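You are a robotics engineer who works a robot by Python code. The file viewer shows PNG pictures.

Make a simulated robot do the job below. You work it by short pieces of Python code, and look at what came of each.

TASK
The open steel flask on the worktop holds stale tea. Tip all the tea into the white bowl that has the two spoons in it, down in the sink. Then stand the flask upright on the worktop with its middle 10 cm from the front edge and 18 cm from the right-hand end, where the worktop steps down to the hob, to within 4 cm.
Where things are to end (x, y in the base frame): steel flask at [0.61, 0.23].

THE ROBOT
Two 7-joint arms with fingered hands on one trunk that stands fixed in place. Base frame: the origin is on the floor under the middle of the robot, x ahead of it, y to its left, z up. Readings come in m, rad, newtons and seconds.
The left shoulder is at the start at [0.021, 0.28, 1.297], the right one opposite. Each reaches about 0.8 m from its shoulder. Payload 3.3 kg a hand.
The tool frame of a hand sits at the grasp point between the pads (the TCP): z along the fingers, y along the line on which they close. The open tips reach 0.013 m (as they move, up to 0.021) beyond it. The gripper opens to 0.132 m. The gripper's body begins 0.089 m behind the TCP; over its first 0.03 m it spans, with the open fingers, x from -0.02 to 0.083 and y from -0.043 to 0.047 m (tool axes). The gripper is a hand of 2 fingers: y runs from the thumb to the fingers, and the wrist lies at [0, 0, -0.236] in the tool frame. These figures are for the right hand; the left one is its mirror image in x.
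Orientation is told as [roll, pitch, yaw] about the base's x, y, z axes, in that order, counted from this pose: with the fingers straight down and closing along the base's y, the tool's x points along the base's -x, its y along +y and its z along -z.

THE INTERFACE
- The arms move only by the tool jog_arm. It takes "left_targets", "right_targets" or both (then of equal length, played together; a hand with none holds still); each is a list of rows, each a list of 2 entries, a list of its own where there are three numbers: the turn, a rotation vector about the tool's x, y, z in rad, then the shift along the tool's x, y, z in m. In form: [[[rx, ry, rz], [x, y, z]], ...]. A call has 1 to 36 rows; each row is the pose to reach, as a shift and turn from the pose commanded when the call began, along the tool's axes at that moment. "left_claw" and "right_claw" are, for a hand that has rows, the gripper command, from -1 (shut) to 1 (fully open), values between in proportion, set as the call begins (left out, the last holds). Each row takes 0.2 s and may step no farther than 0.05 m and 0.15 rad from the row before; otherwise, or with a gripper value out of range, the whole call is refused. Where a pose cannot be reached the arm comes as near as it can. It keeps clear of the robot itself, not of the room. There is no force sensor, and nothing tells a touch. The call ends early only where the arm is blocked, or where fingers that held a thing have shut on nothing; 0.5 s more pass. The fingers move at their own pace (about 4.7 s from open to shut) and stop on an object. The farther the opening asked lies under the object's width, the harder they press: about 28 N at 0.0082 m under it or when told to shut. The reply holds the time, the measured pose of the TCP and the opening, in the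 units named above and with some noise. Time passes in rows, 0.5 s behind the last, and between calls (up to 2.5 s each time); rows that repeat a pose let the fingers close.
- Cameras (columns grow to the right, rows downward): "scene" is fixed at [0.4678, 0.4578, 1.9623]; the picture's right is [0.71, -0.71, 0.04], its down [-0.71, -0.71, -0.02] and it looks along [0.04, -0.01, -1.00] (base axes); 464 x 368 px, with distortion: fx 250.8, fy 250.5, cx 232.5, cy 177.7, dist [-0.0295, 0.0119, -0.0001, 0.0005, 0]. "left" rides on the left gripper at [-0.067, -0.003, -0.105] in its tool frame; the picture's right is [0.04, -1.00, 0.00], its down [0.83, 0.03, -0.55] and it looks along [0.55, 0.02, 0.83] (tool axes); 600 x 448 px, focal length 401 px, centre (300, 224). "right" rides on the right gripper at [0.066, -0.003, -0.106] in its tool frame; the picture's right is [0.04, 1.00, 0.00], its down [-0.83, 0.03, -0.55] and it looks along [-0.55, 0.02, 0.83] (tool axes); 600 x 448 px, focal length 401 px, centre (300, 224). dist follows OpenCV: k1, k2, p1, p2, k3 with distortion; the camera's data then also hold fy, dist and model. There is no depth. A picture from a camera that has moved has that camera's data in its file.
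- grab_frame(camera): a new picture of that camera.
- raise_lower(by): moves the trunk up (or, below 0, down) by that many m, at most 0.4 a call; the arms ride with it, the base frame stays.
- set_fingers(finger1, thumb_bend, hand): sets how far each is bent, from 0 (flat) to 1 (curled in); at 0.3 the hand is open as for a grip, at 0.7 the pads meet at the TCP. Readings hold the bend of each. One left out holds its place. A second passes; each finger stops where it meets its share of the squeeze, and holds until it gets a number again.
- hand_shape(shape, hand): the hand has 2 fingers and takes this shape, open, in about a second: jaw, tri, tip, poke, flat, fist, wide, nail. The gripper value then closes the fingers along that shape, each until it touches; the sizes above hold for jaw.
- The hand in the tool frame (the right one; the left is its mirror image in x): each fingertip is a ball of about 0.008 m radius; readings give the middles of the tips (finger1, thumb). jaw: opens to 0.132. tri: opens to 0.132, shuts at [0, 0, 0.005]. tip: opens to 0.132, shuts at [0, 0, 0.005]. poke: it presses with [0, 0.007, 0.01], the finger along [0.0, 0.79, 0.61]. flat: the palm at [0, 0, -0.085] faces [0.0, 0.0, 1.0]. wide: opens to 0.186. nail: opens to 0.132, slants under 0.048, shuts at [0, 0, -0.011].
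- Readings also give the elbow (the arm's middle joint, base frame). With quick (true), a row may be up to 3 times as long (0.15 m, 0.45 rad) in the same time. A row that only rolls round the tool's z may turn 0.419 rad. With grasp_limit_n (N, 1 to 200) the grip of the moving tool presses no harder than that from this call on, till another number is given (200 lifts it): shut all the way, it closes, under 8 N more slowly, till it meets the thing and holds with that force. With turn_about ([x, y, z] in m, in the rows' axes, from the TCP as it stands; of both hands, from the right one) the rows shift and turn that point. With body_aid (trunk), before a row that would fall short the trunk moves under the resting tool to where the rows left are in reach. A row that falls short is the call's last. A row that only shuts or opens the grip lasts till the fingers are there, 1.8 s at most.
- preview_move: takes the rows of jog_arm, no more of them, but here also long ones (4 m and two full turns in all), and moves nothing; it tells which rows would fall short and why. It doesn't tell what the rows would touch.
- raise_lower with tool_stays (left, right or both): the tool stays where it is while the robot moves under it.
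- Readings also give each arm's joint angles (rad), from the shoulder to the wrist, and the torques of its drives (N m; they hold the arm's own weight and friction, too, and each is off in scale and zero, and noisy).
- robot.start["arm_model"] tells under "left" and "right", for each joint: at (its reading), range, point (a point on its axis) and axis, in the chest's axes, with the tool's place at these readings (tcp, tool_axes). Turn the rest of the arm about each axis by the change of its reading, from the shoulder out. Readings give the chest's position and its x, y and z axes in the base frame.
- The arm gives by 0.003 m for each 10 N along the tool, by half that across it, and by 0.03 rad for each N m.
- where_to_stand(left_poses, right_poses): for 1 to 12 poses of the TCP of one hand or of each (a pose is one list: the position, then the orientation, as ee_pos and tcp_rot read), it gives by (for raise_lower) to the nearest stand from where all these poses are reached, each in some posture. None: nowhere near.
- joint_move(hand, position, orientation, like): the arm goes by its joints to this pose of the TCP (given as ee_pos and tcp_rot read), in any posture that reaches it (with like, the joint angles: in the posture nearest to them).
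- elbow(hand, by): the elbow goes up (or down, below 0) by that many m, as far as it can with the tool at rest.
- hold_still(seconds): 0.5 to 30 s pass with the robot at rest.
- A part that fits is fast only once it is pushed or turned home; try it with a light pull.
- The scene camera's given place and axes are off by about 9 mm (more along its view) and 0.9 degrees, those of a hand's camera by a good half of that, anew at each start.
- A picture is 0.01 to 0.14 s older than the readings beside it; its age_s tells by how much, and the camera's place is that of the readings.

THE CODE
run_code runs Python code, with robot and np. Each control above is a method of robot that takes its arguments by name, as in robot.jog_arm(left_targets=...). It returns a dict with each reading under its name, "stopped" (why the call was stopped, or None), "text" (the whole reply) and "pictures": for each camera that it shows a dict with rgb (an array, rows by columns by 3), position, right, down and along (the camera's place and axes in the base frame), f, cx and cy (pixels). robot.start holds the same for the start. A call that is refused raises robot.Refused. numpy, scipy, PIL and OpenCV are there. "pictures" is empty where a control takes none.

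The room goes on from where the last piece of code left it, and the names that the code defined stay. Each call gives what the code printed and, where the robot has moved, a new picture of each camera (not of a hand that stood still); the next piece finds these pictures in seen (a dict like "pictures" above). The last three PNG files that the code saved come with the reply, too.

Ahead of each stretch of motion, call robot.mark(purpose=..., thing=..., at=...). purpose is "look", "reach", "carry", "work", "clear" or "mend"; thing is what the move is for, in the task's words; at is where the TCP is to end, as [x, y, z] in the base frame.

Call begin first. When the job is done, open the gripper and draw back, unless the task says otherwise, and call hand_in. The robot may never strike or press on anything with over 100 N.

Request:
begin()

```text
The code runs in /workdir/runs/start0.
time_s: 0.0
left_ee_pos: [0.3249, 0.4789, 1.1369]
left_tcp_rot: [-0.003, 0.0, 0.0]
left_width: 0.1319
left_shape: jaw
left_bend: [0.3, 0.3]
left_fingertips: [[0.0001, 0.074, 0.0049], [0.0002, -0.0752, 0.0058]]
left_joint angles: [-0.284, 2.375, 0.122, 1.861, -1.056, 0.646, -2.499]
left_joint torques: [7.73, 7.64, 3.32, -2.86, -0.01, 0.01, 0.05]
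left_elbow: [0.1087, 0.4797, 1.4922]
right_ee_pos: [0.282, 0.0288, 1.1666]
right_tcp_rot: [0.0, -0.001, 0.001]
right_width: 0.132
right_shape: jaw
right_bend: [0.3, 0.3]
right_fingertips: [[-0.0003, 0.0733, 0.0052], [0.0002, -0.0742, 0.005]]
right_joint angles: [2.218, -0.241, -1.557, 1.494, -1.461, 0.625, 1.775]
right_joint torques: [10.31, 4.85, 5.04, -3.02, 0.01, 0.11, -0.04]
right_elbow: [0.2396, -0.1824, 1.4629]
trunk travel left (down, up): [-0.578, 0.183]
chest position: [0.0057, 0.0035, 1.2969]
chest axes: [[1.0, 0.0004, -0.0099], [-0.0004, 1.0, -0.0023], [0.0099, 0.0023, 0.9999]]
at 0 s; pictures: scene, right, left
```

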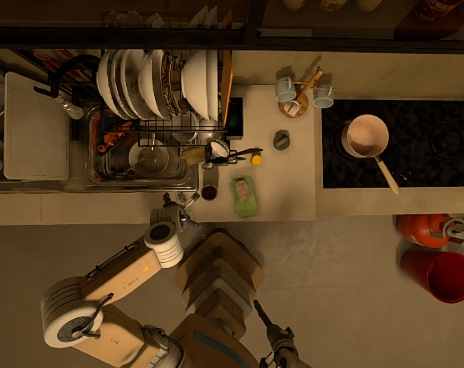

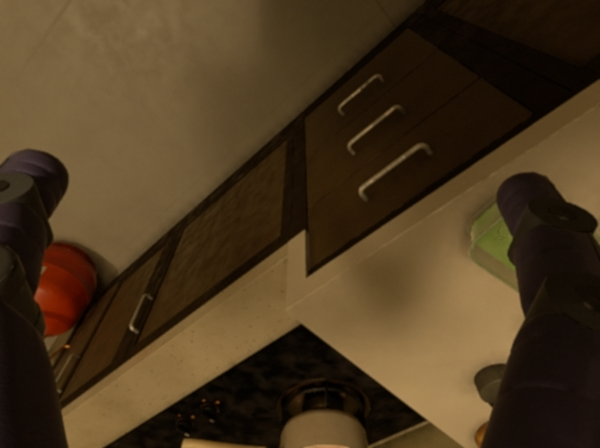

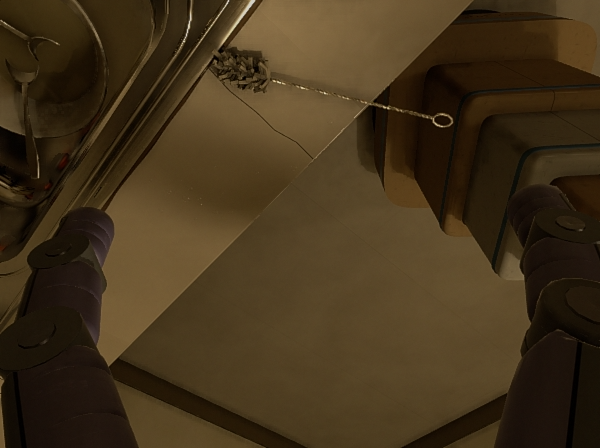

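```python
from PIL import Image
import cv2, json
st=robot.start
print({k:v for k,v in st.items() if k not in('pictures','text')})
for k,p in st['pictures'].items():
    print(k,{a:b for a,b in p.items() if a!='rgb'})
def save(rgb,name,box=None,s=3,gain=1.0):
    im=Image.fromarray(rgb)
    if box: im=im.crop(box)
    im=im.resize((int(im.width*s),int(im.height*s)),Image.LANCZOS)
    if gain!=1:
        a=np.array(im).astype(float)/255
        im=Image.fromarray((255*a**(1/gain)).astype(np.uint8))
    im.save(name)
P=st['pictures']
save(P['scene']['rgb'],'a.png',None,3,1.4)
save(P['scene']['rgb'],'b.png',(80,90,280,240),6,1.5)
save(P['left']['rgb'],'c.png',None,2,1.6)
```

```text
{'stopped': None, 'time_s': 0.0, 'left_ee_pos': [0.3249, 0.4789, 1.1369], 'left_tcp_rot': [-0.003, 0.0, 0.0], 'left_width': 0.1319, 'left_shape': 'jaw', 'left_bend': [0.3, 0.3], 'left_fingertips': [[0.0001, 0.074, 0.0049], [0.0002, -0.0752, 0.0058]], 'left_joint angles': [-0.284, 2.375, 0.122, 1.861, -1.056, 0.646, -2.499], 'left_joint torques': [7.73, 7.64, 3.32, -2.86, -0.01, 0.01, 0.05], 'left_elbow': [0.1087, 0.4797, 1.4922], 'right_ee_pos': [0.282, 0.0288, 1.1666], 'right_tcp_rot': [0.0, -0.001, 0.001], 'right_width': 0.132, 'right_shape': 'jaw', 'right_bend': [0.3, 0.3], 'right_fingertips': [[-0.0003, 0.0733, 0.0052], [0.0002, -0.0742, 0.005]], 'right_joint angles': [2.218, -0.241, -1.557, 1.494, -1.461, 0.625, 1.775], 'right_joint torques': [10.31, 4.85, 5.04, -3.02, 0.01, 0.11, -0.04], 'right_elbow': [0.2396, -0.1824, 1.4629], 'trunk travel left (down, up)': [-0.578, 0.183], 'chest position': [0.0057, 0.0035, 1.2969], 'chest axes': [[1.0, 0.0004, -0.0099], [-0.0004, 1.0, -0.0023], [0.0099, 0.0023, 0.9999]], 'arm_model': {'left': {'at': [-0.28466, 2.37539, 0.12305, 1.85982, -1.05558, 0.64542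, -2.50001], 'range': [[-1.15192, 2.96706], [-0.40143, 2.56563], [-2.56563, 2.56563], [0.03491, 2.51327], [-1.46608, 1.46608], [-2.00713, 2.00713], [-3.00197, 3.00197]], 'point': [[0.0162, 0.2111, 0.0014], [0.0162, 0.2772, 0.0016], [0.0337, 0.3376, 0.0622], [0.1022, 0.4761, 0.1981], [0.2896, 0.4384, 0.1393], [0.3158, 0.4728, 0.0832], [0.3164, 0.473, 0.0282]], 'axis': [[0.0, -1.0, -0.0023], [0.9606, 0.0007, -0.278], [-0.2003, -0.6917, -0.6938], [-0.0734, 0.7168, -0.6934], [-0.4705, -0.638, -0.6096], [-0.8014, 0.5981, -0.0074], [-0.0121, -0.0038, 0.9999]], 'slides': [False, False, False, False, False, False, False], 'tcp': [0.3186, 0.4737, -0.1531], 'tool_axes': [[-0.9999, -0.0005, -0.0121], [-0.0005, 1.0, 0.0038], [0.0121, 0.0038, -0.9999]]}, 'right': {'at': [2.21744, -0.24103, -1.55736, 1.49487, -1.46119, 0.6243, 1.77465], 'range': [[-1.15192, 2.96706], [-0.40143, 2.56563], [-2.56563, 2.56563], [0.03491, 2.51327], [-1.46608, 1.46608], [-2.00713, 2.00713], [-3.00197, 3.00197]], 'point': [[0.0162, -0.2172, 0.0004], [0.0162, -0.2833, 0.0003], [0.0838, -0.2625, 0.0516], [0.2358, -0.1867, 0.1678], [0.2306, 0.0133, 0.1675], [0.2719, 0.022, 0.1107], [0.2726, 0.0222, 0.0557]], 'axis': [[0.0, -1.0, -0.0023], [0.6049, 0.0019, -0.7963], [0.7733, 0.2373, 0.588], [-0.6023, -0.0149, 0.7981], [0.7861, 0.1628, 0.5962], [-0.2039, 0.979, 0.0014], [0.0139, 0.0044, -0.9999]], 'slides': [False, False, False, False, False, False, False], 'tcp': [0.2751, 0.023, -0.1256], 'tool_axes': [[-0.9999, -0.0015, -0.0139], [-0.0016, 1.0, 0.0043], [0.0139, 0.0044, -0.9999]]}}}
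scene {'position': array([0.4678, 0.4578, 1.9623]), 'right': array([ 0.7069, -0.7063,  0.0379]), 'down': array([-0.7061, -0.7078, -0.0218]), 'along': array([ 0.0422, -0.0113, -0.999 ]), 'f': 250.8, 'cx': 232.5, 'cy': 177.7, 'fy': 250.5, 'dist': array([-0.0295,  0.0119, -0.0001,  0.0005,  0.    ]), 'model': 'radial', 'age_s': 0.091}
right {'position': array([0.2142, 0.0261, 1.2724]), 'right': array([-4.110e-02,  9.992e-01,  9.000e-04]), 'down': array([0.8316, 0.0336, 0.5543]), 'along': array([ 0.5538,  0.0235, -0.8323]), 'f': 400.6, 'cx': 300.0, 'cy': 224.0, 'age_s': 0.018}
left {'position': array([0.3912, 0.4757, 1.2412]), 'right': array([-4.010e-02, -9.992e-01, -1.000e-04]), 'down': array([-0.8322,  0.0333,  0.5536]), 'along': array([-0.5531,  0.0222, -0.8329]), 'f': 400.6, 'cx': 300.0, 'cy': 224.0, 'age_s': 0.039}
at 0 s; pictures: a.png, b.png, c.png
```

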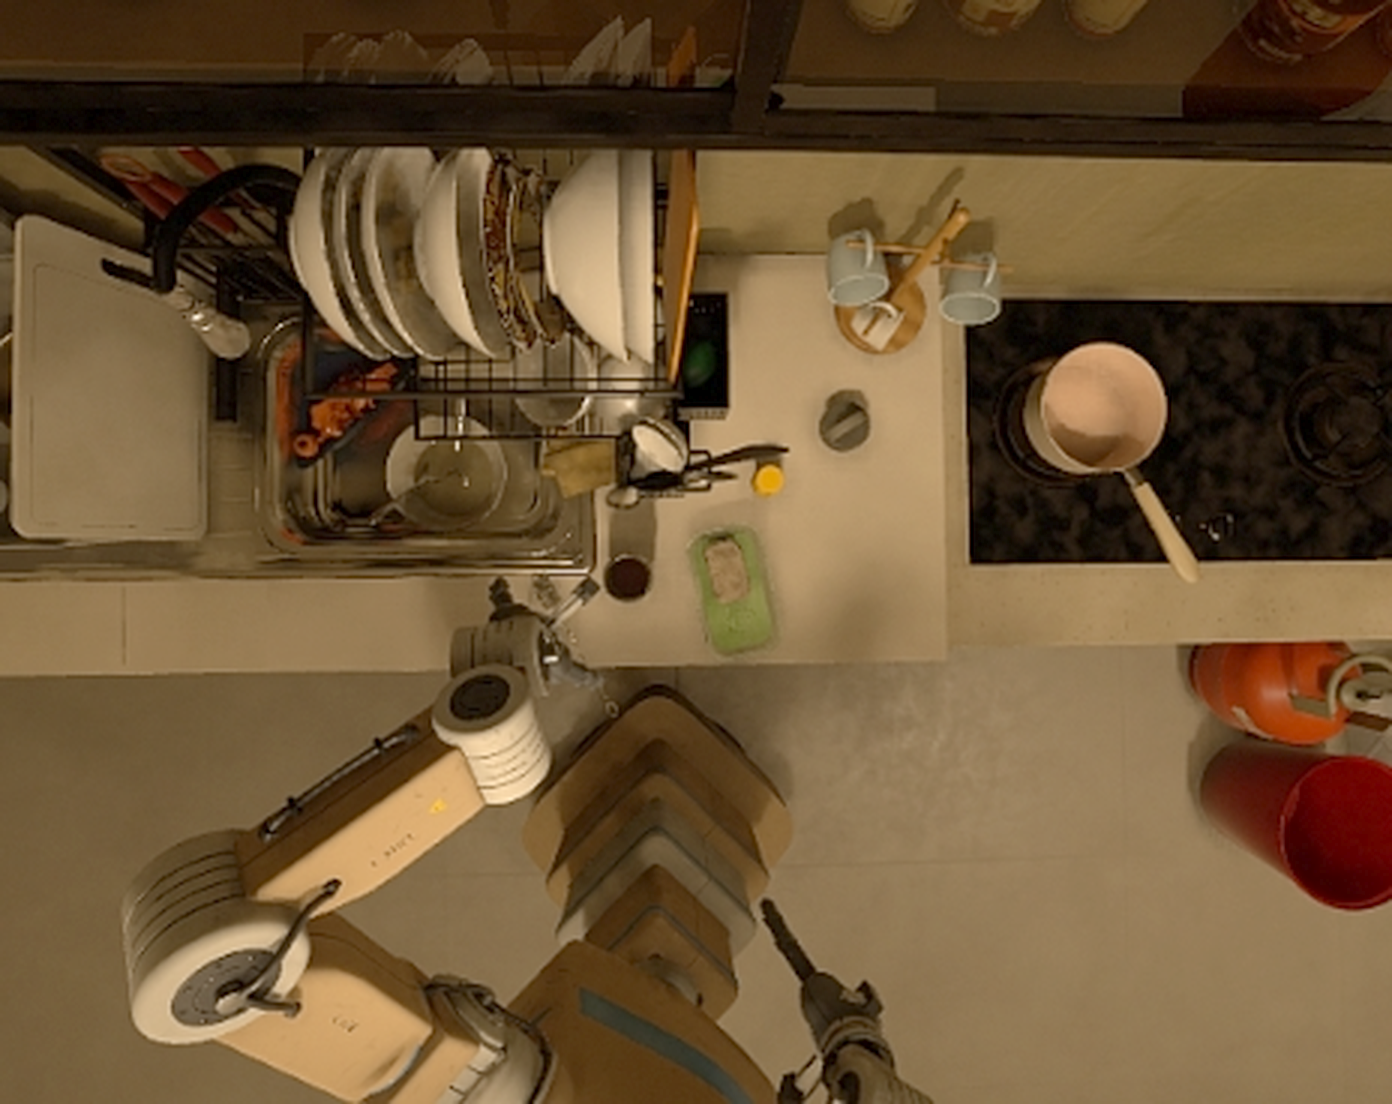

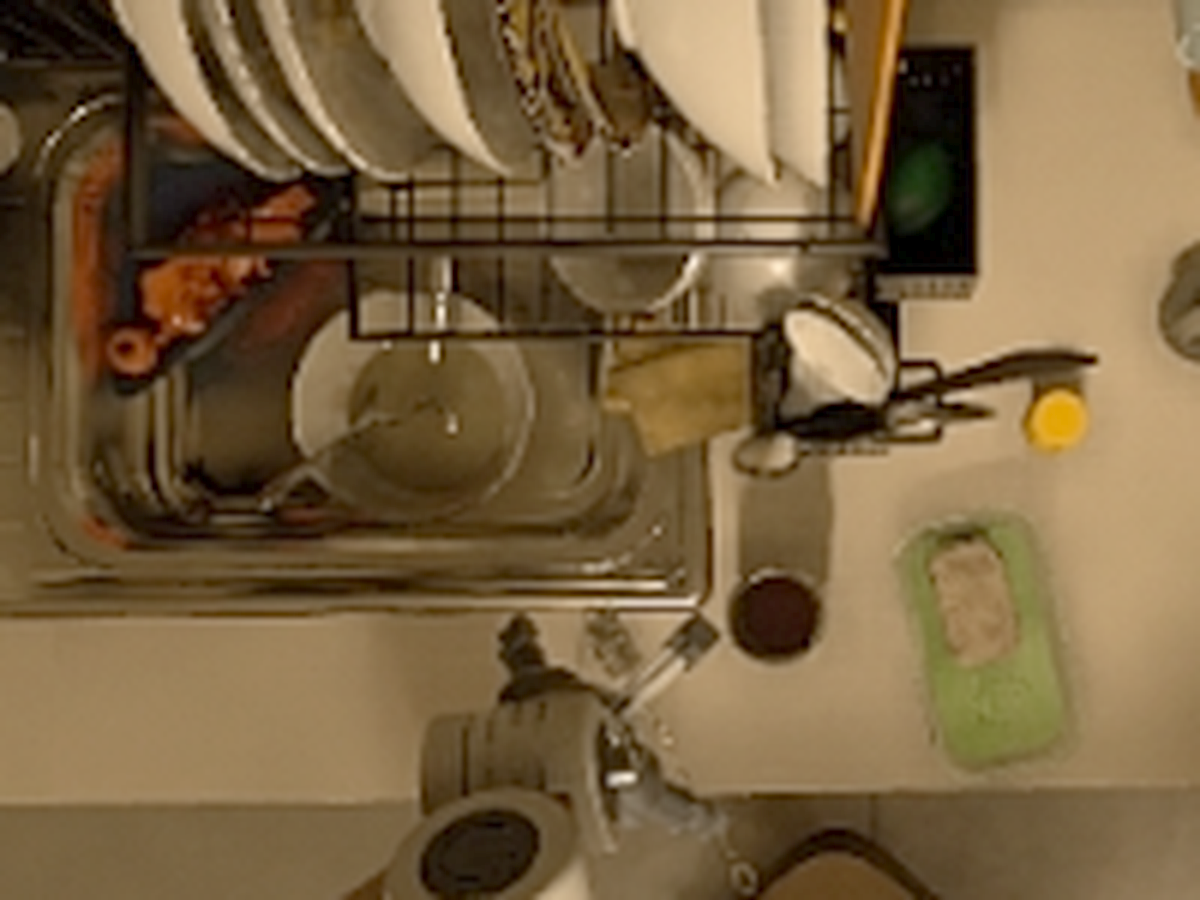

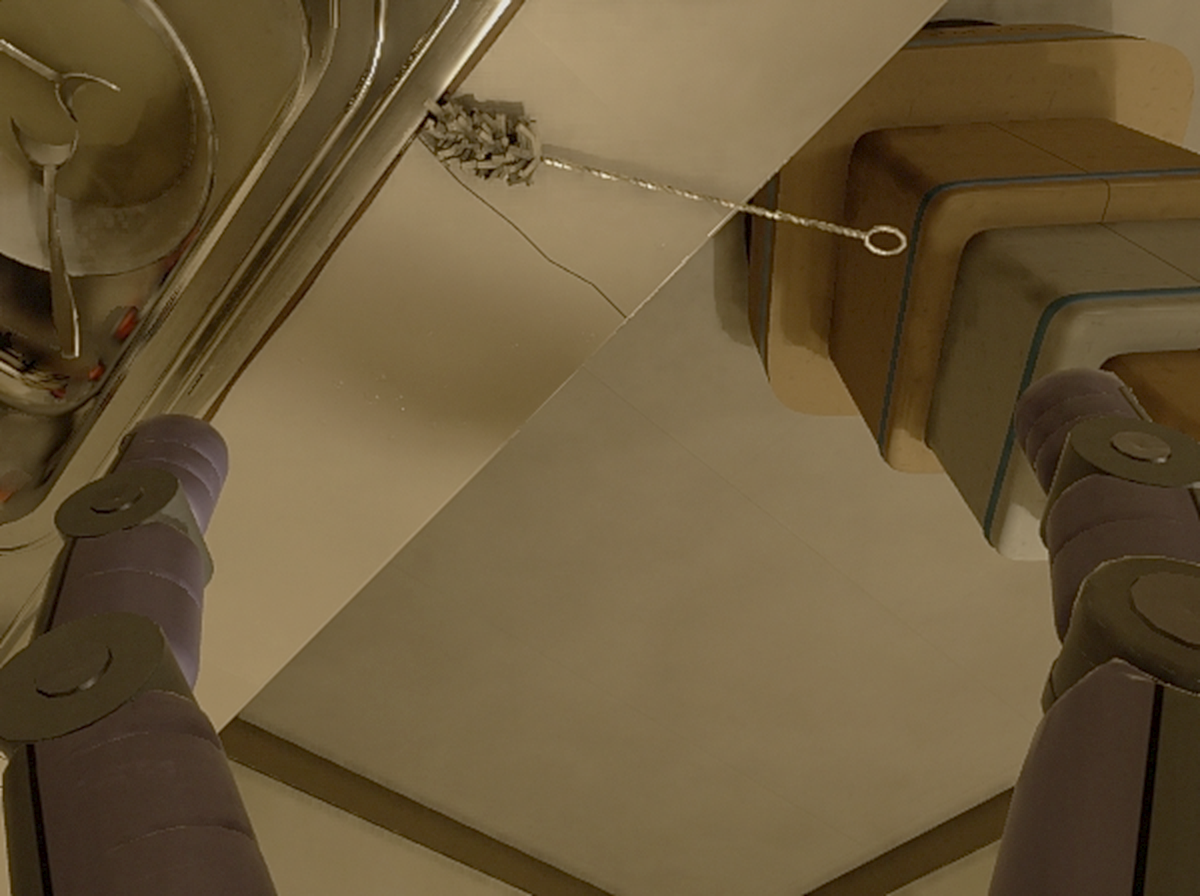

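```python
from scipy.spatial.transform import Rotation as Rot
def ray(p,u,v):
    fy=p.get('fy',p['f'])
    if 'dist' in p:
        K=np.array([[p['f'],0,p['cx']],[0,fy,p['cy']],[0,0,1]])
        x,y=cv2.undistortPoints(np.array([[[u,v]]],float),K,np.array(p['dist']))[0,0]
    else: x,y=(u-p['cx'])/p['f'],(v-p['cy'])/fy
    d=np.array(p['along'])+x*np.array(p['right'])+y*np.array(p['down'])
    return np.array(p['position']),d/np.linalg.norm(d)
def onz(p,u,v,z):
    o,d=ray(p,u,v); return o+d*(z-o[2])/d[2]
def proj(p,X):
    X=np.array(X,float)-p['position']
    c=np.array([X@p['right'],X@p['down'],X@p['along']])
    x,y=c[0]/c[2],c[1]/c[2]
    if 'dist' in p:
        k1,k2,p1,p2,k3=p['dist']; r2=x*x+y*y; f=1+k1*r2+k2*r2*r2
        x,y=x*f+2*p1*x*y+p2*(r2+2*x*x), y*f+p1*(r2+2*y*y)+2*p2*x*y
    return np.array([p['cx']+p['f']*x,p['cy']+p.get('fy',p['f'])*y])
def tri(*rs):
    A=np.zeros((3,3));b=np.zeros(3)
    for o,d in rs:
        M=np.eye(3)-np.outer(d,d);A+=M;b+=M@o
    X=np.linalg.solve(A,b)
    return X,[np.linalg.norm(np.cross(X-o,d)) for o,d in rs]
np.set_printoptions(precision=4,suppress=True)
S,L,R=P['scene'],P['left'],P['right']
print('ring',tri(ray(S,80+742/6-.5,90+877/6-.5),ray(L,442.5,120.5)))
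print('brush',tri(ray(S,80+607/6-.5,90+642/6-.5),ray(L,241,70)))
print('spoon end',tri(ray(S,80+268/6-.5,90+500/6-.5),ray(L,35,177)))
print('corner',tri(ray(S,315.3,220),ray(R,286,311)))
save(R['rgb'],'a.png',None,2,1.6)
# average several scene frames to lower noise
fr=[robot.grab_frame(camera='scene') for i in range(8)]
print(fr[0].keys(), fr[-1].get('time_s'))
av=np.mean([f['pictures']['scene']['rgb'].astype(float) for f in fr],0).astype(np.uint8)
save(av,'b.png',(160,120,280,230),10,1.6)
save(av,'c.png',(90,100,220,210),10,1.6)
```

```text
ring (array([0.2564, 0.3551, 0.8866]), [np.float64(0.00761996059049313), np.float64(0.007619960590493147)])
brush (array([0.2637, 0.5637, 0.6541]), [np.float64(0.00015696578448862284), np.float64(0.00015696578448858123)])
spoon end (array([0.1786, 0.8133, 0.7952]), [np.float64(0.0004933731446146708), np.float64(0.000493373144614717)])
corner (array([0.6497, 0.0335, 0.8428]), [np.float64(0.011463625147164699), np.float64(0.011463625147164619)])
dict_keys(['stopped', 'text', 'taken', 'pictures']) None
at 0 s; pictures: a.png, b.png, c.png
```

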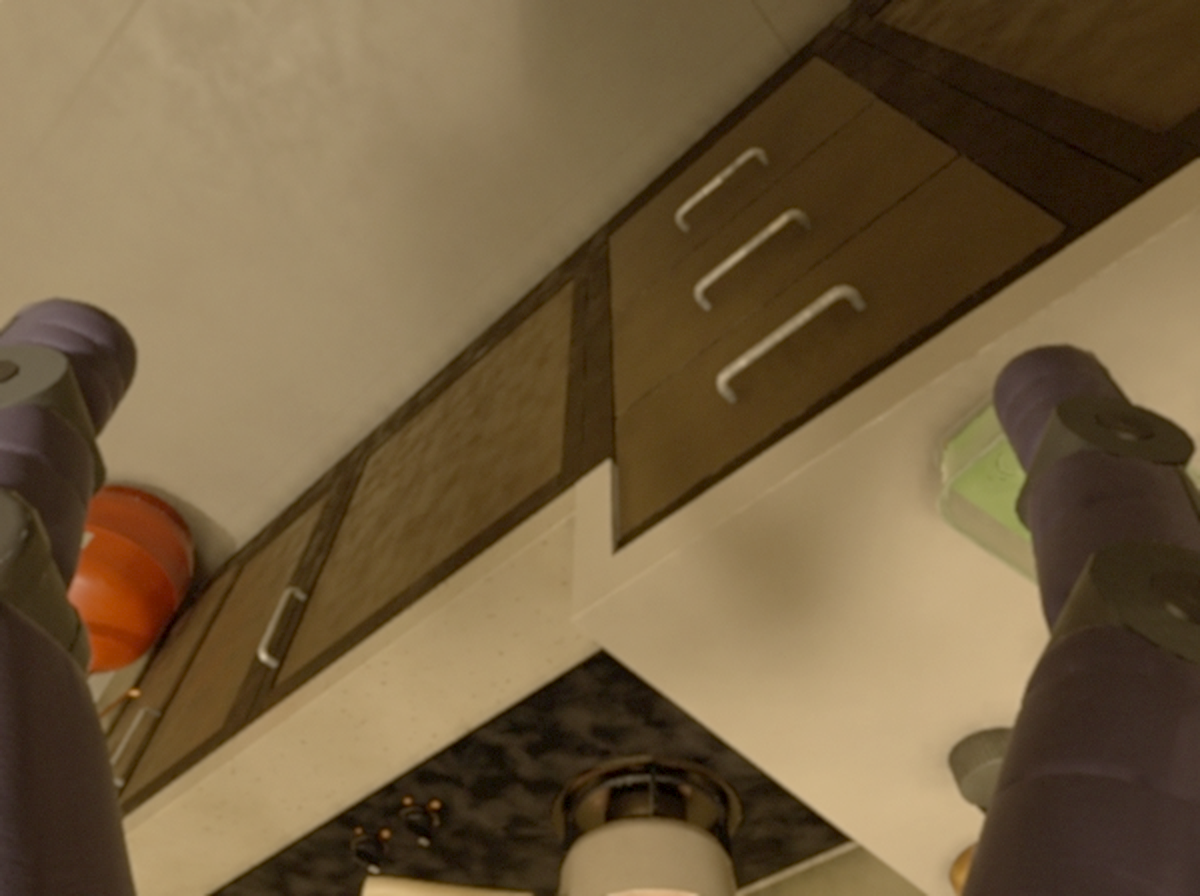

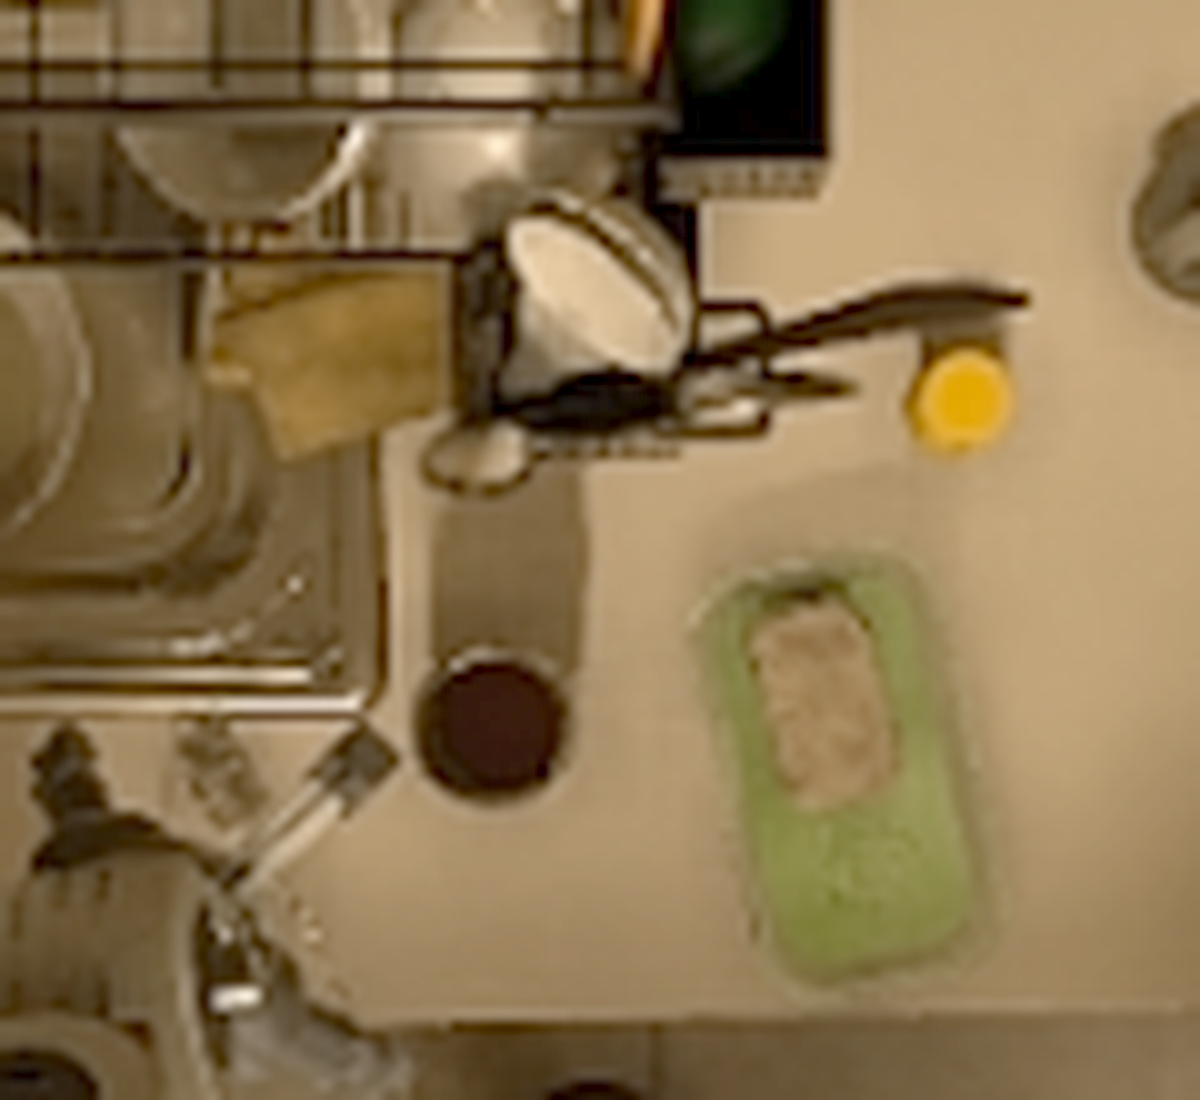

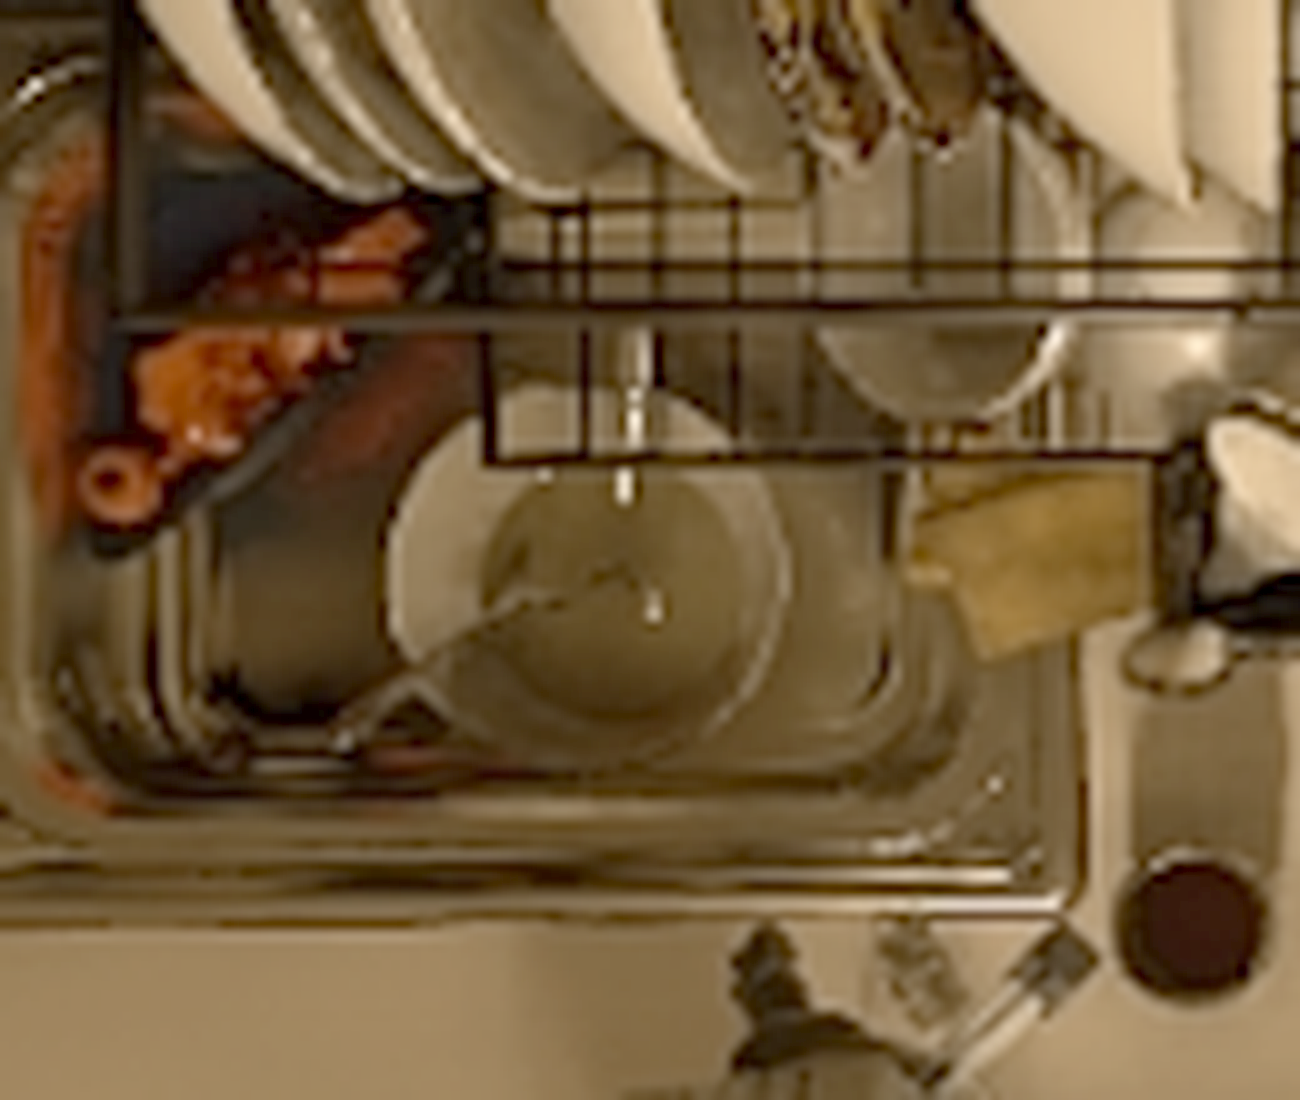

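```python
U=np.array([1,-1,0])/2**.5; V=np.array([1,1,0])/2**.5; Z=np.array([0,0,1.])
def uv(X): return np.array([X@U,X@V,X[2]])
def xy(u,v,z): return u*U+v*V+z*Z
for z in (0.82,0.85,0.88,0.9):
    print('z',z)
    print(' R corner',uv(onz(R,286,311,z)),' R edge',uv(onz(R,599,101,z)),' R side',uv(onz(R,462,446,z)))
    print(' L edge',uv(onz(L,472,0,z)),uv(onz(L,120,358,z)),' L sink',uv(onz(L,260,0,z)),uv(onz(L,108,205,z)))
    print(' S corner',uv(onz(S,315.3,220,z)),' S edge',uv(onz(S,200,222,z)),uv(onz(S,80,223.5,z)),uv(onz(S,0,224.5,z)),'sink',uv(onz(S,190,191,z)),uv(onz(S,100,192,z)))
    print(' brush L',uv(onz(L,241,70,z+.012)),'S',uv(onz(S,181.3,196.7,z+.012)),' ring L',uv(onz(L,442.5,120.5,z+.005)),'S',uv(onz(S,80+742/6-.5,90+877/6-.5,z+.005)))
for z in (.85,.95,1.0,1.05):
    print('flask',uv(onz(S,208.7,192.3,z)),uv(onz(S,201,192.3,z)),uv(onz(S,216.4,192.3,z)))
for z in (.7,.75,.8):
    print('bowl',uv(onz(S,148.3,157.5,z)),uv(onz(S,128,157.5,z)),uv(onz(S,168.6,157.5,z)))
# scene camera check by the hands
for n,X in (('Lcam',L['position']),('Lf1',[.3249,.4789+.074,1.132]),('Rf1',[.282,.0288+.073,1.1616]),('Rth',[.282,.0288-.074,1.1616]),('Rcam',R['position'])):
    print(n,proj(S,X))
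save(av,'a.png',(230,280,330,368),10,1.6)
```

```text
z 0.82
 R corner [0.4655 0.4987 0.82  ]  R edge [-0.0238  0.4978  0.82  ]  R side [0.4694 1.0503 0.82  ]
 L edge [0.0238 0.4747 0.82  ] [-0.6556  0.4607  0.82  ]  L sink [-0.1085  0.6181  0.82  ] [-0.4043  0.6148  0.82  ]
 S corner [0.4328 0.4844 0.82  ]  S edge [-0.0968  0.4785  0.82  ] [-0.6345  0.4728  0.82  ] [-0.9889  0.4688  0.82  ] sink [-0.1423  0.6189  0.82  ] [-0.5464  0.6143  0.82  ]
 brush L [-0.166   0.5934  0.832 ] S [-0.1795  0.5938  0.832 ]  ring L [-0.0629  0.4037  0.825 ] S [-0.0821  0.4176  0.825 ]
z 0.85
 R corner [0.4434 0.4769 0.85  ]  R edge [-0.0134  0.476   0.85  ]  R side [0.4471 0.9919 0.85  ]
 L edge [0.0178 0.4846 0.85  ] [-0.6132  0.4716  0.85  ]  L sink [-0.1051  0.6177  0.85  ] [-0.3798  0.6146  0.85  ]
 S corner [0.4217 0.4889 0.85  ]  S edge [-0.0941  0.4831  0.85  ] [-0.6176  0.4776  0.85  ] [-0.9628  0.4737  0.85  ] sink [-0.1384  0.6198  0.85  ] [-0.5319  0.6153  0.85  ]
 brush L [-0.1582  0.5949  0.862 ] S [-0.1745  0.5954  0.862 ]  ring L [-0.0627  0.4187  0.855 ] S [-0.0797  0.4239  0.855 ]
z 0.88
 R corner [0.4214 0.4551 0.88  ]  R edge [-0.003   0.4543  0.88  ]  R side [0.4248 0.9336 0.88  ]
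 L edge [0.0119 0.4944 0.88  ] [-0.5707  0.4824  0.88  ]  L sink [-0.1016  0.6174  0.88  ] [-0.3552  0.6145  0.88  ]
 S corner [0.4105 0.4933 0.88  ]  S edge [-0.0914  0.4877  0.88  ] [-0.6008  0.4824  0.88  ] [-0.9366  0.4786  0.88  ] sink [-0.1345  0.6208  0.88  ] [-0.5174  0.6164  0.88  ]
 brush L [-0.1504  0.5963  0.892 ] S [-0.1696  0.597   0.892 ]  ring L [-0.0625  0.4338  0.885 ] S [-0.0774  0.4301  0.885 ]
z 0.9
 R corner [0.4067 0.4406 0.9   ]  R edge [0.0039 0.4398 0.9   ]  R side [0.4099 0.8946 0.9   ]
 L edge [0.0079 0.501  0.9   ] [-0.5424  0.4896  0.9   ]  L sink [-0.0993  0.6171  0.9   ] [-0.3389  0.6144  0.9   ]
 S corner [0.403  0.4963 0.9   ]  S edge [-0.0896  0.4908  0.9   ] [-0.5895  0.4855  0.9   ] [-0.9192  0.4818  0.9   ] sink [-0.1319  0.6214  0.9   ] [-0.5077  0.6171  0.9   ]
 brush L [-0.1452  0.5972  0.912 ] S [-0.1663  0.5981  0.912 ]  ring L [-0.0623  0.4439  0.905 ] S [-0.0758  0.4343  0.905 ]
flask [-0.0561  0.6141  0.85  ] [-0.09    0.6141  0.85  ] [-0.0221  0.614   0.85  ]
flask [-0.0504  0.6177  0.95  ] [-0.0813  0.6177  0.95  ] [-0.0195  0.6177  0.95  ]
flask [-0.0475  0.6195  1.    ] [-0.0769  0.6195  1.    ] [-0.0181  0.6195  1.    ]
flask [-0.0447  0.6213  1.05  ] [-0.0725  0.6214  1.05  ] [-0.0168  0.6213  1.05  ]
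bowl [-0.3667  0.7827  0.7   ] [-0.4676  0.7825  0.7   ] [-0.2656  0.783   0.7   ]
bowl [-0.3519  0.7777  0.75  ] [-0.4488  0.7774  0.75  ] [-0.2548  0.778   0.75  ]
bowl [-0.3371  0.7726  0.8   ] [-0.43    0.7723  0.8   ] [-0.244   0.7729  0.8   ]
Lcam [199.6053 197.6466]
Lf1 [171.7444 193.4113]
Rf1 [260.6121 302.8752]
Rth [292.7522 334.4308]
Rcam [268.6186 358.5116]
at 0 s; pictures: a.png
```

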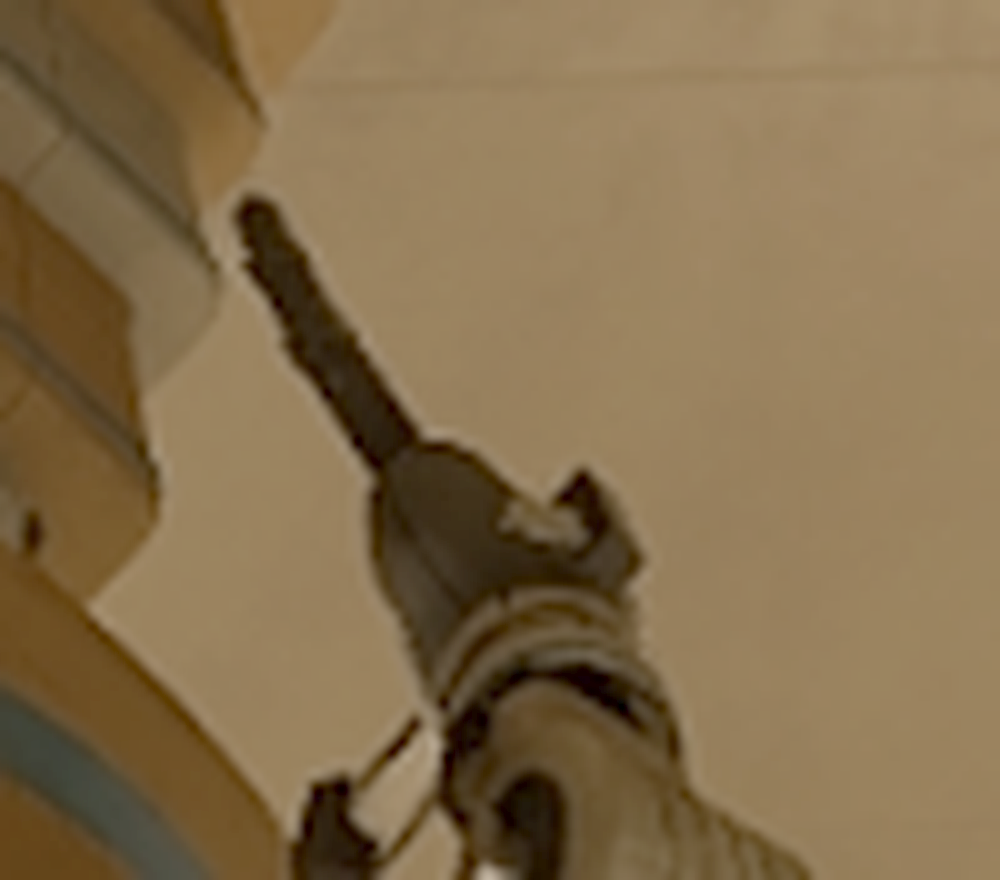

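```python
AM=st['arm_model']['left']
q0=np.array(AM['at']);lim=np.array(AM['range']);pts=np.array(AM['point']);axs=np.array(AM['axis'])
axs=axs/np.linalg.norm(axs,axis=1)[:,None]
last=st
def fk(q,rd=None,full=False):
    rd=rd or last
    C=np.array(rd['chest axes']).T; c=np.array(rd['chest position'])
    Rm=C.copy();t=c.copy();Ps=[];As=[]
    for i in range(7):
        Ps.append(Rm@pts[i]+t);As.append(Rm@axs[i])
        Ri=Rot.from_rotvec(axs[i]*(q[i]-q0[i])).as_matrix()
        t=t+Rm@(pts[i]-Ri@pts[i]);Rm=Rm@Ri
    p=Rm@np.array(AM['tcp'])+t; T=Rm@np.array(AM['tool_axes']).T
    return (p,T,np.array(Ps),np.array(As)) if full else (p,T)
R0=np.diag([-1.,1,-1])
def rpy2R(r): return Rot.from_euler('xyz',r).as_matrix()@R0
def R2rpy(T): return Rot.from_matrix(T@R0).as_euler('xyz')
print(fk(np.array(st['left_joint angles']),full=True))
def ik(p,T,q,it=60,center=0.0,rd=None):
    q=q.copy()
    for k in range(it):
        pp,TT,Ps,As=fk(q,rd,True)
        e=np.r_[p-pp,0.3*Rot.from_matrix(T@TT.T).as_rotvec()]
        J=np.vstack([np.cross(As,pp-Ps).T,0.3*As.T])
        Ji=J.T@np.linalg.inv(J@J.T+1e-4*np.eye(6))
        m=(q-lim.mean(1))/((lim[:,1]-lim[:,0])/2)
        dq=Ji@e+(np.eye(7)-Ji@J)@(-center*m**3)
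        n=np.abs(dq).max()
        if n>.2:dq*=.2/n
        q=np.clip(q+dq,lim[:,0],lim[:,1])
        if np.linalg.norm(e)<2e-4 and k>3:break
    pp,TT=fk(q,rd)
    return q,np.linalg.norm(p-pp),np.linalg.norm(Rot.from_matrix(T@TT.T).as_rotvec())
def side(yaw,down): return rpy2R([0,-np.radians(90-down),np.radians(yaw)])
def rel(p0,T0,p,T): return [Rot.from_matrix(T0.T@T).as_rotvec().tolist(),(T0.T@(p-p0)).tolist()]
pc=np.array(st['left_ee_pos']);Tc=rpy2R(st['left_tcp_rot'])
F=xy(-.03,.615,.94)
def tilt(T,yaw,a):
    ax=np.array([np.cos(np.radians(yaw)),np.sin(np.radians(yaw)),0])
    return Rot.from_rotvec(-ax*np.radians(a)).as_matrix()@T
for down in (0,15,30):
  for yaw in (25,45):
    T=side(yaw,down); a=np.array([np.cos(np.radians(yaw)),np.sin(np.radians(yaw)),0])
    W=[(F-.13*a+.15*Z,T),(F-.1*T[:,2],T),(F,T),(F+.03*Z,T),(xy(-.22,.68,.98),side(45,down)),(xy(-.24,.73,.96),tilt(side(45,down),45,60)),(xy(-.26,.73,.98),tilt(side(45,down),45,120)),(xy(-.22,.68,.98),side(45,down)),(xy(0,.58,1.04),side(25,down)),(np.array([.61,.23,1.04]),side(5,down)),(np.array([.61,.23,.94]),side(5,down))]
    r=robot.preview_move(left_targets=[rel(pc,Tc,*w) for w in W])
    print(down,yaw,r['text'])
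```

```text
(array([0.3219, 0.4769, 1.1393]), array([[-1.    , -0.0021,  0.0007],
       [-0.0022,  1.    ,  0.001 ],
       [-0.0007,  0.001 , -0.9999]]), array([[0.0218, 0.2146, 1.2977],
       [0.0218, 0.2807, 1.2977],
       [0.0398, 0.3413, 1.358 ],
       [0.1095, 0.4802, 1.4928],
       [0.2963, 0.4424, 1.4321],
       [0.3219, 0.4767, 1.3756],
       [0.3218, 0.4768, 1.3206]]), array([[ 0.0004, -1.    ,  0.    ],
       [ 0.958 ,  0.0004, -0.2868],
       [-0.2064, -0.6937, -0.6901],
       [-0.0812,  0.715 , -0.6944],
       [-0.4768, -0.6397, -0.6028],
       [-0.8019,  0.5975,  0.0001],
       [-0.0007, -0.001 ,  1.    ]]))
0 25 left hand would fall short: row 1, 2, 3, 4, 5, 6, 7, 8, 9, 10, 11 (row 1: joint 4 at its end (1 is at the shoulder); short by 0.064 m and 1.1 rad; another posture of the arm reaches the last pose; with body_aid the robot looks for a place from which the rows are in reach)
left fingertips at the last pose, as now bent (base frame): [[0.608, 0.304, 0.94], [0.621, 0.155, 0.94]]
0 45 left hand would fall short: row 1, 2, 3, 4, 5, 6, 8, 9, 10, 11 (row 1: joint 4 at its end (1 is at the shoulder); short by 0.085 m and 1.169 rad; another posture of the arm reaches the last pose; with body_aid the robot looks for a place from which the rows are in reach)
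left fingertips at the last pose, as now bent (base frame): [[0.608, 0.304, 0.94], [0.621, 0.155, 0.94]]
15 25 left hand would fall short: row 1, 2, 3, 4, 5, 6, 8, 9, 10, 11 (row 1: joint 4 at its end (1 is at the shoulder); short by 0.06 m and 0.855 rad; another posture of the arm reaches the last pose; with body_aid the robot looks for a place from which the rows are in reach)
left fingertips at the last pose, as now bent (base frame): [[0.608, 0.304, 0.939], [0.621, 0.155, 0.939]]
15 45 left hand would fall short: row 1, 2, 3, 4, 5, 6, 8, 9, 10, 11 (row 1: joint 2, 4 at its end (1 is at the shoulder); short by 0.078 m and 0.942 rad; another posture of the arm reaches the last pose; with body_aid the robot looks for a place from which the rows are in reach)
left fingertips at the last pose, as now bent (base frame): [[0.608, 0.304, 0.939], [0.621, 0.155, 0.939]]
30 25 left hand would fall short: row 1, 2, 3, 4, 5, 9, 10, 11 (row 1: joint 2, 4 at its end (1 is at the shoulder); short by 0.053 m and 0.611 rad; another posture of the arm reaches the last pose; with body_aid the robot looks for a place from which the rows are in reach)
left fingertips at the last pose, as now bent (base frame): [[0.607, 0.304, 0.938], [0.62, 0.155, 0.937]]
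30 45 left hand would fall short: row 1, 2, 3, 4, 5, 9, 10, 11 (row 1: joint 2, 4 at its end (1 is at the shoulder); short by 0.069 m and 0.716 rad; another posture of the arm reaches the last pose; with body_aid the robot looks for a place from which the rows are in reach)
left fingertips at the last pose, as now bent (base frame): [[0.607, 0.304, 0.938], [0.62, 0.155, 0.937]]
at 0 s; pictures: scene
```

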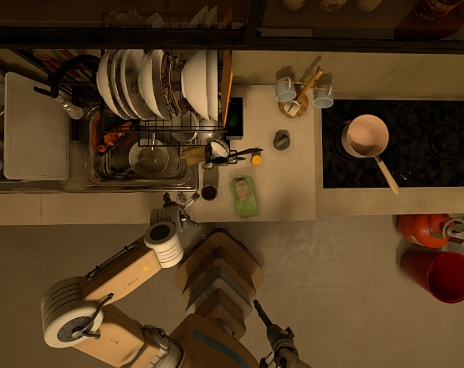

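```python
import time
def rv2R(a,th):
    K=np.array([[0,-a[2],a[1]],[a[2],0,-a[0]],[-a[1],a[0],0]])
    return np.eye(3)+np.sin(th)*K+(1-np.cos(th))*K@K
TCP0=np.array(AM['tcp']);TA0=np.array(AM['tool_axes']).T
def fk(q,rd=None,full=False):
    rd=rd or last
    Rm=np.array(rd['chest axes']).T; t=np.array(rd['chest position'])
    Ps=[];As=[]
    for i in range(7):
        Ps.append(Rm@pts[i]+t);As.append(Rm@axs[i])
        Ri=rv2R(axs[i],q[i]-q0[i])
        t=t+Rm@(pts[i]-Ri@pts[i]);Rm=Rm@Ri
    p=Rm@TCP0+t; T=Rm@TA0
    return (p,T,np.array(Ps),np.array(As)) if full else (p,T)
rng=np.random.default_rng(0)
def sols(p,T,n=40,rd=None):
    out=[]
    for i in range(n):
        q,e1,e2=ik(p,T,rng.uniform(lim[:,0],lim[:,1]),60,0.02,rd)
        if e1<2e-3 and e2<.01: out.append(q)
    return sorted(out,key=lambda q:fk(q,rd,True)[2][3][2])
t=time.time()
for nm,p,T in (('grasp',F,side(35,15)),('pour',xy(-.26,.73,.98),tilt(side(45,15),45,120)),('place',np.array([.61,.23,.94]),side(0,15)),('look',xy(-.06,.49,1.08),side(35,15))):
    print(nm)
    for q in sols(p,T): print(np.round(q,2),'elbow',np.round(fk(q,None,True)[2][3],2))
print(time.time()-t, lim.T)
```

```text
grasp
[-0.27  0.09 -0.08  1.91  0.71 -0.35  1.58] elbow [-0.03  0.3   1.01]
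[-0.26  0.13 -0.12  1.91  0.76 -0.36  1.6 ] elbow [-0.03  0.31  1.01]
[-0.16 -0.4   0.48  1.94  0.12 -0.27  1.3 ] elbow [0.   0.18 1.02]
[-0.16 -0.4   0.48  1.94  0.12 -0.27  1.3 ] elbow [0.   0.18 1.02]
[-0.03  0.6  -0.81  1.84  1.36 -0.6   1.86] elbow [0.03 0.43 1.05]
[ 0.05  0.66 -0.96  1.82  1.46 -0.66  1.9 ] elbow [0.05 0.44 1.05]
[ 0.05  0.66 -0.96  1.82  1.46 -0.66  1.9 ] elbow [0.05 0.44 1.05]
[ 0.81  0.84 -1.58  1.82 -1.46 -1.94 -1.24] elbow [0.18 0.48 1.15]
pour
[-0.07  0.17  1.19  1.31 -0.64  0.31 -2.6 ] elbow [0.01 0.36 1.02]
[-0.2   0.23  0.95  1.35 -0.34  0.38 -2.4 ] elbow [-0.02  0.37  1.02]
[-0.24  0.26  0.88  1.36 -0.25  0.4  -2.33] elbow [-0.03  0.38  1.03]
[-0.39  0.42  0.52  1.36  0.23  0.4  -2.01] elbow [-0.06  0.41  1.05]
[-0.44  0.78 -0.14  1.23  0.95  0.17 -1.5 ] elbow [-0.04  0.48  1.1 ]
[-0.41  0.84 -0.29  1.2   1.05  0.1  -1.42] elbow [-0.03  0.49  1.1 ]
[-0.36  0.91 -0.47  1.15  1.17  0.01 -1.33] elbow [-0.02  0.5   1.11]
[ 2.82  2.2   2.55  1.13  1.23 -0.05 -1.28] elbow [-0.01  0.51  1.12]
[-0.29  0.97 -0.67  1.11  1.26 -0.1  -1.25] elbow [-0.01  0.51  1.12]
[ 2.94  2.13  2.26  1.07  1.35 -0.21 -1.18] elbow [0.   0.52 1.12]
place
[ 0.24 -0.03 -0.19  1.37  0.19 -0.3   1.58] elbow [0.12 0.27 1.02]
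[ 0.26  0.06 -0.32  1.36  0.27 -0.31  1.7 ] elbow [0.12 0.29 1.02]
[ 0.23 -0.23  0.12  1.37 -0.   -0.28  1.31] elbow [0.11 0.22 1.03]
[ 0.27 -0.36  0.34  1.37 -0.13 -0.29  1.13] elbow [0.12 0.19 1.04]
[ 0.28 -0.4   0.41  1.37 -0.17 -0.29  1.08] elbow [0.12 0.18 1.04]
[ 0.28 -0.4   0.41  1.37 -0.17 -0.29  1.08] elbow [0.12 0.18 1.04]
[ 0.6   0.44 -1.21  1.32  0.63 -0.55  2.39] elbow [0.18 0.38 1.07]
[ 1.03  0.48 -1.99  1.3   0.72 -0.83  2.98] elbow [0.25 0.39 1.15]
[ 1.21  0.42 -2.3   1.31  0.66 -0.96 -3.  ] elbow [0.27 0.38 1.18]
[ 1.21  0.42 -2.3   1.31  0.66 -0.96 -3.  ] elbow [0.27 0.38 1.18]
[ 1.21  0.42 -2.32  1.31  0.66 -0.96 -2.98] elbow [0.27 0.38 1.18]
[ 1.36  0.32 -2.57  1.34  0.52 -1.07 -2.64] elbow [0.29 0.36 1.21]
look
2.2631988525390625 [[-1.1519 -0.4014 -2.5656  0.0349 -1.4661 -2.0071 -3.002 ]
 [ 2.9671  2.5656  2.5656  2.5133  1.4661  2.0071  3.002 ]]
at 0 s; pictures: none, as the robot has not moved
```

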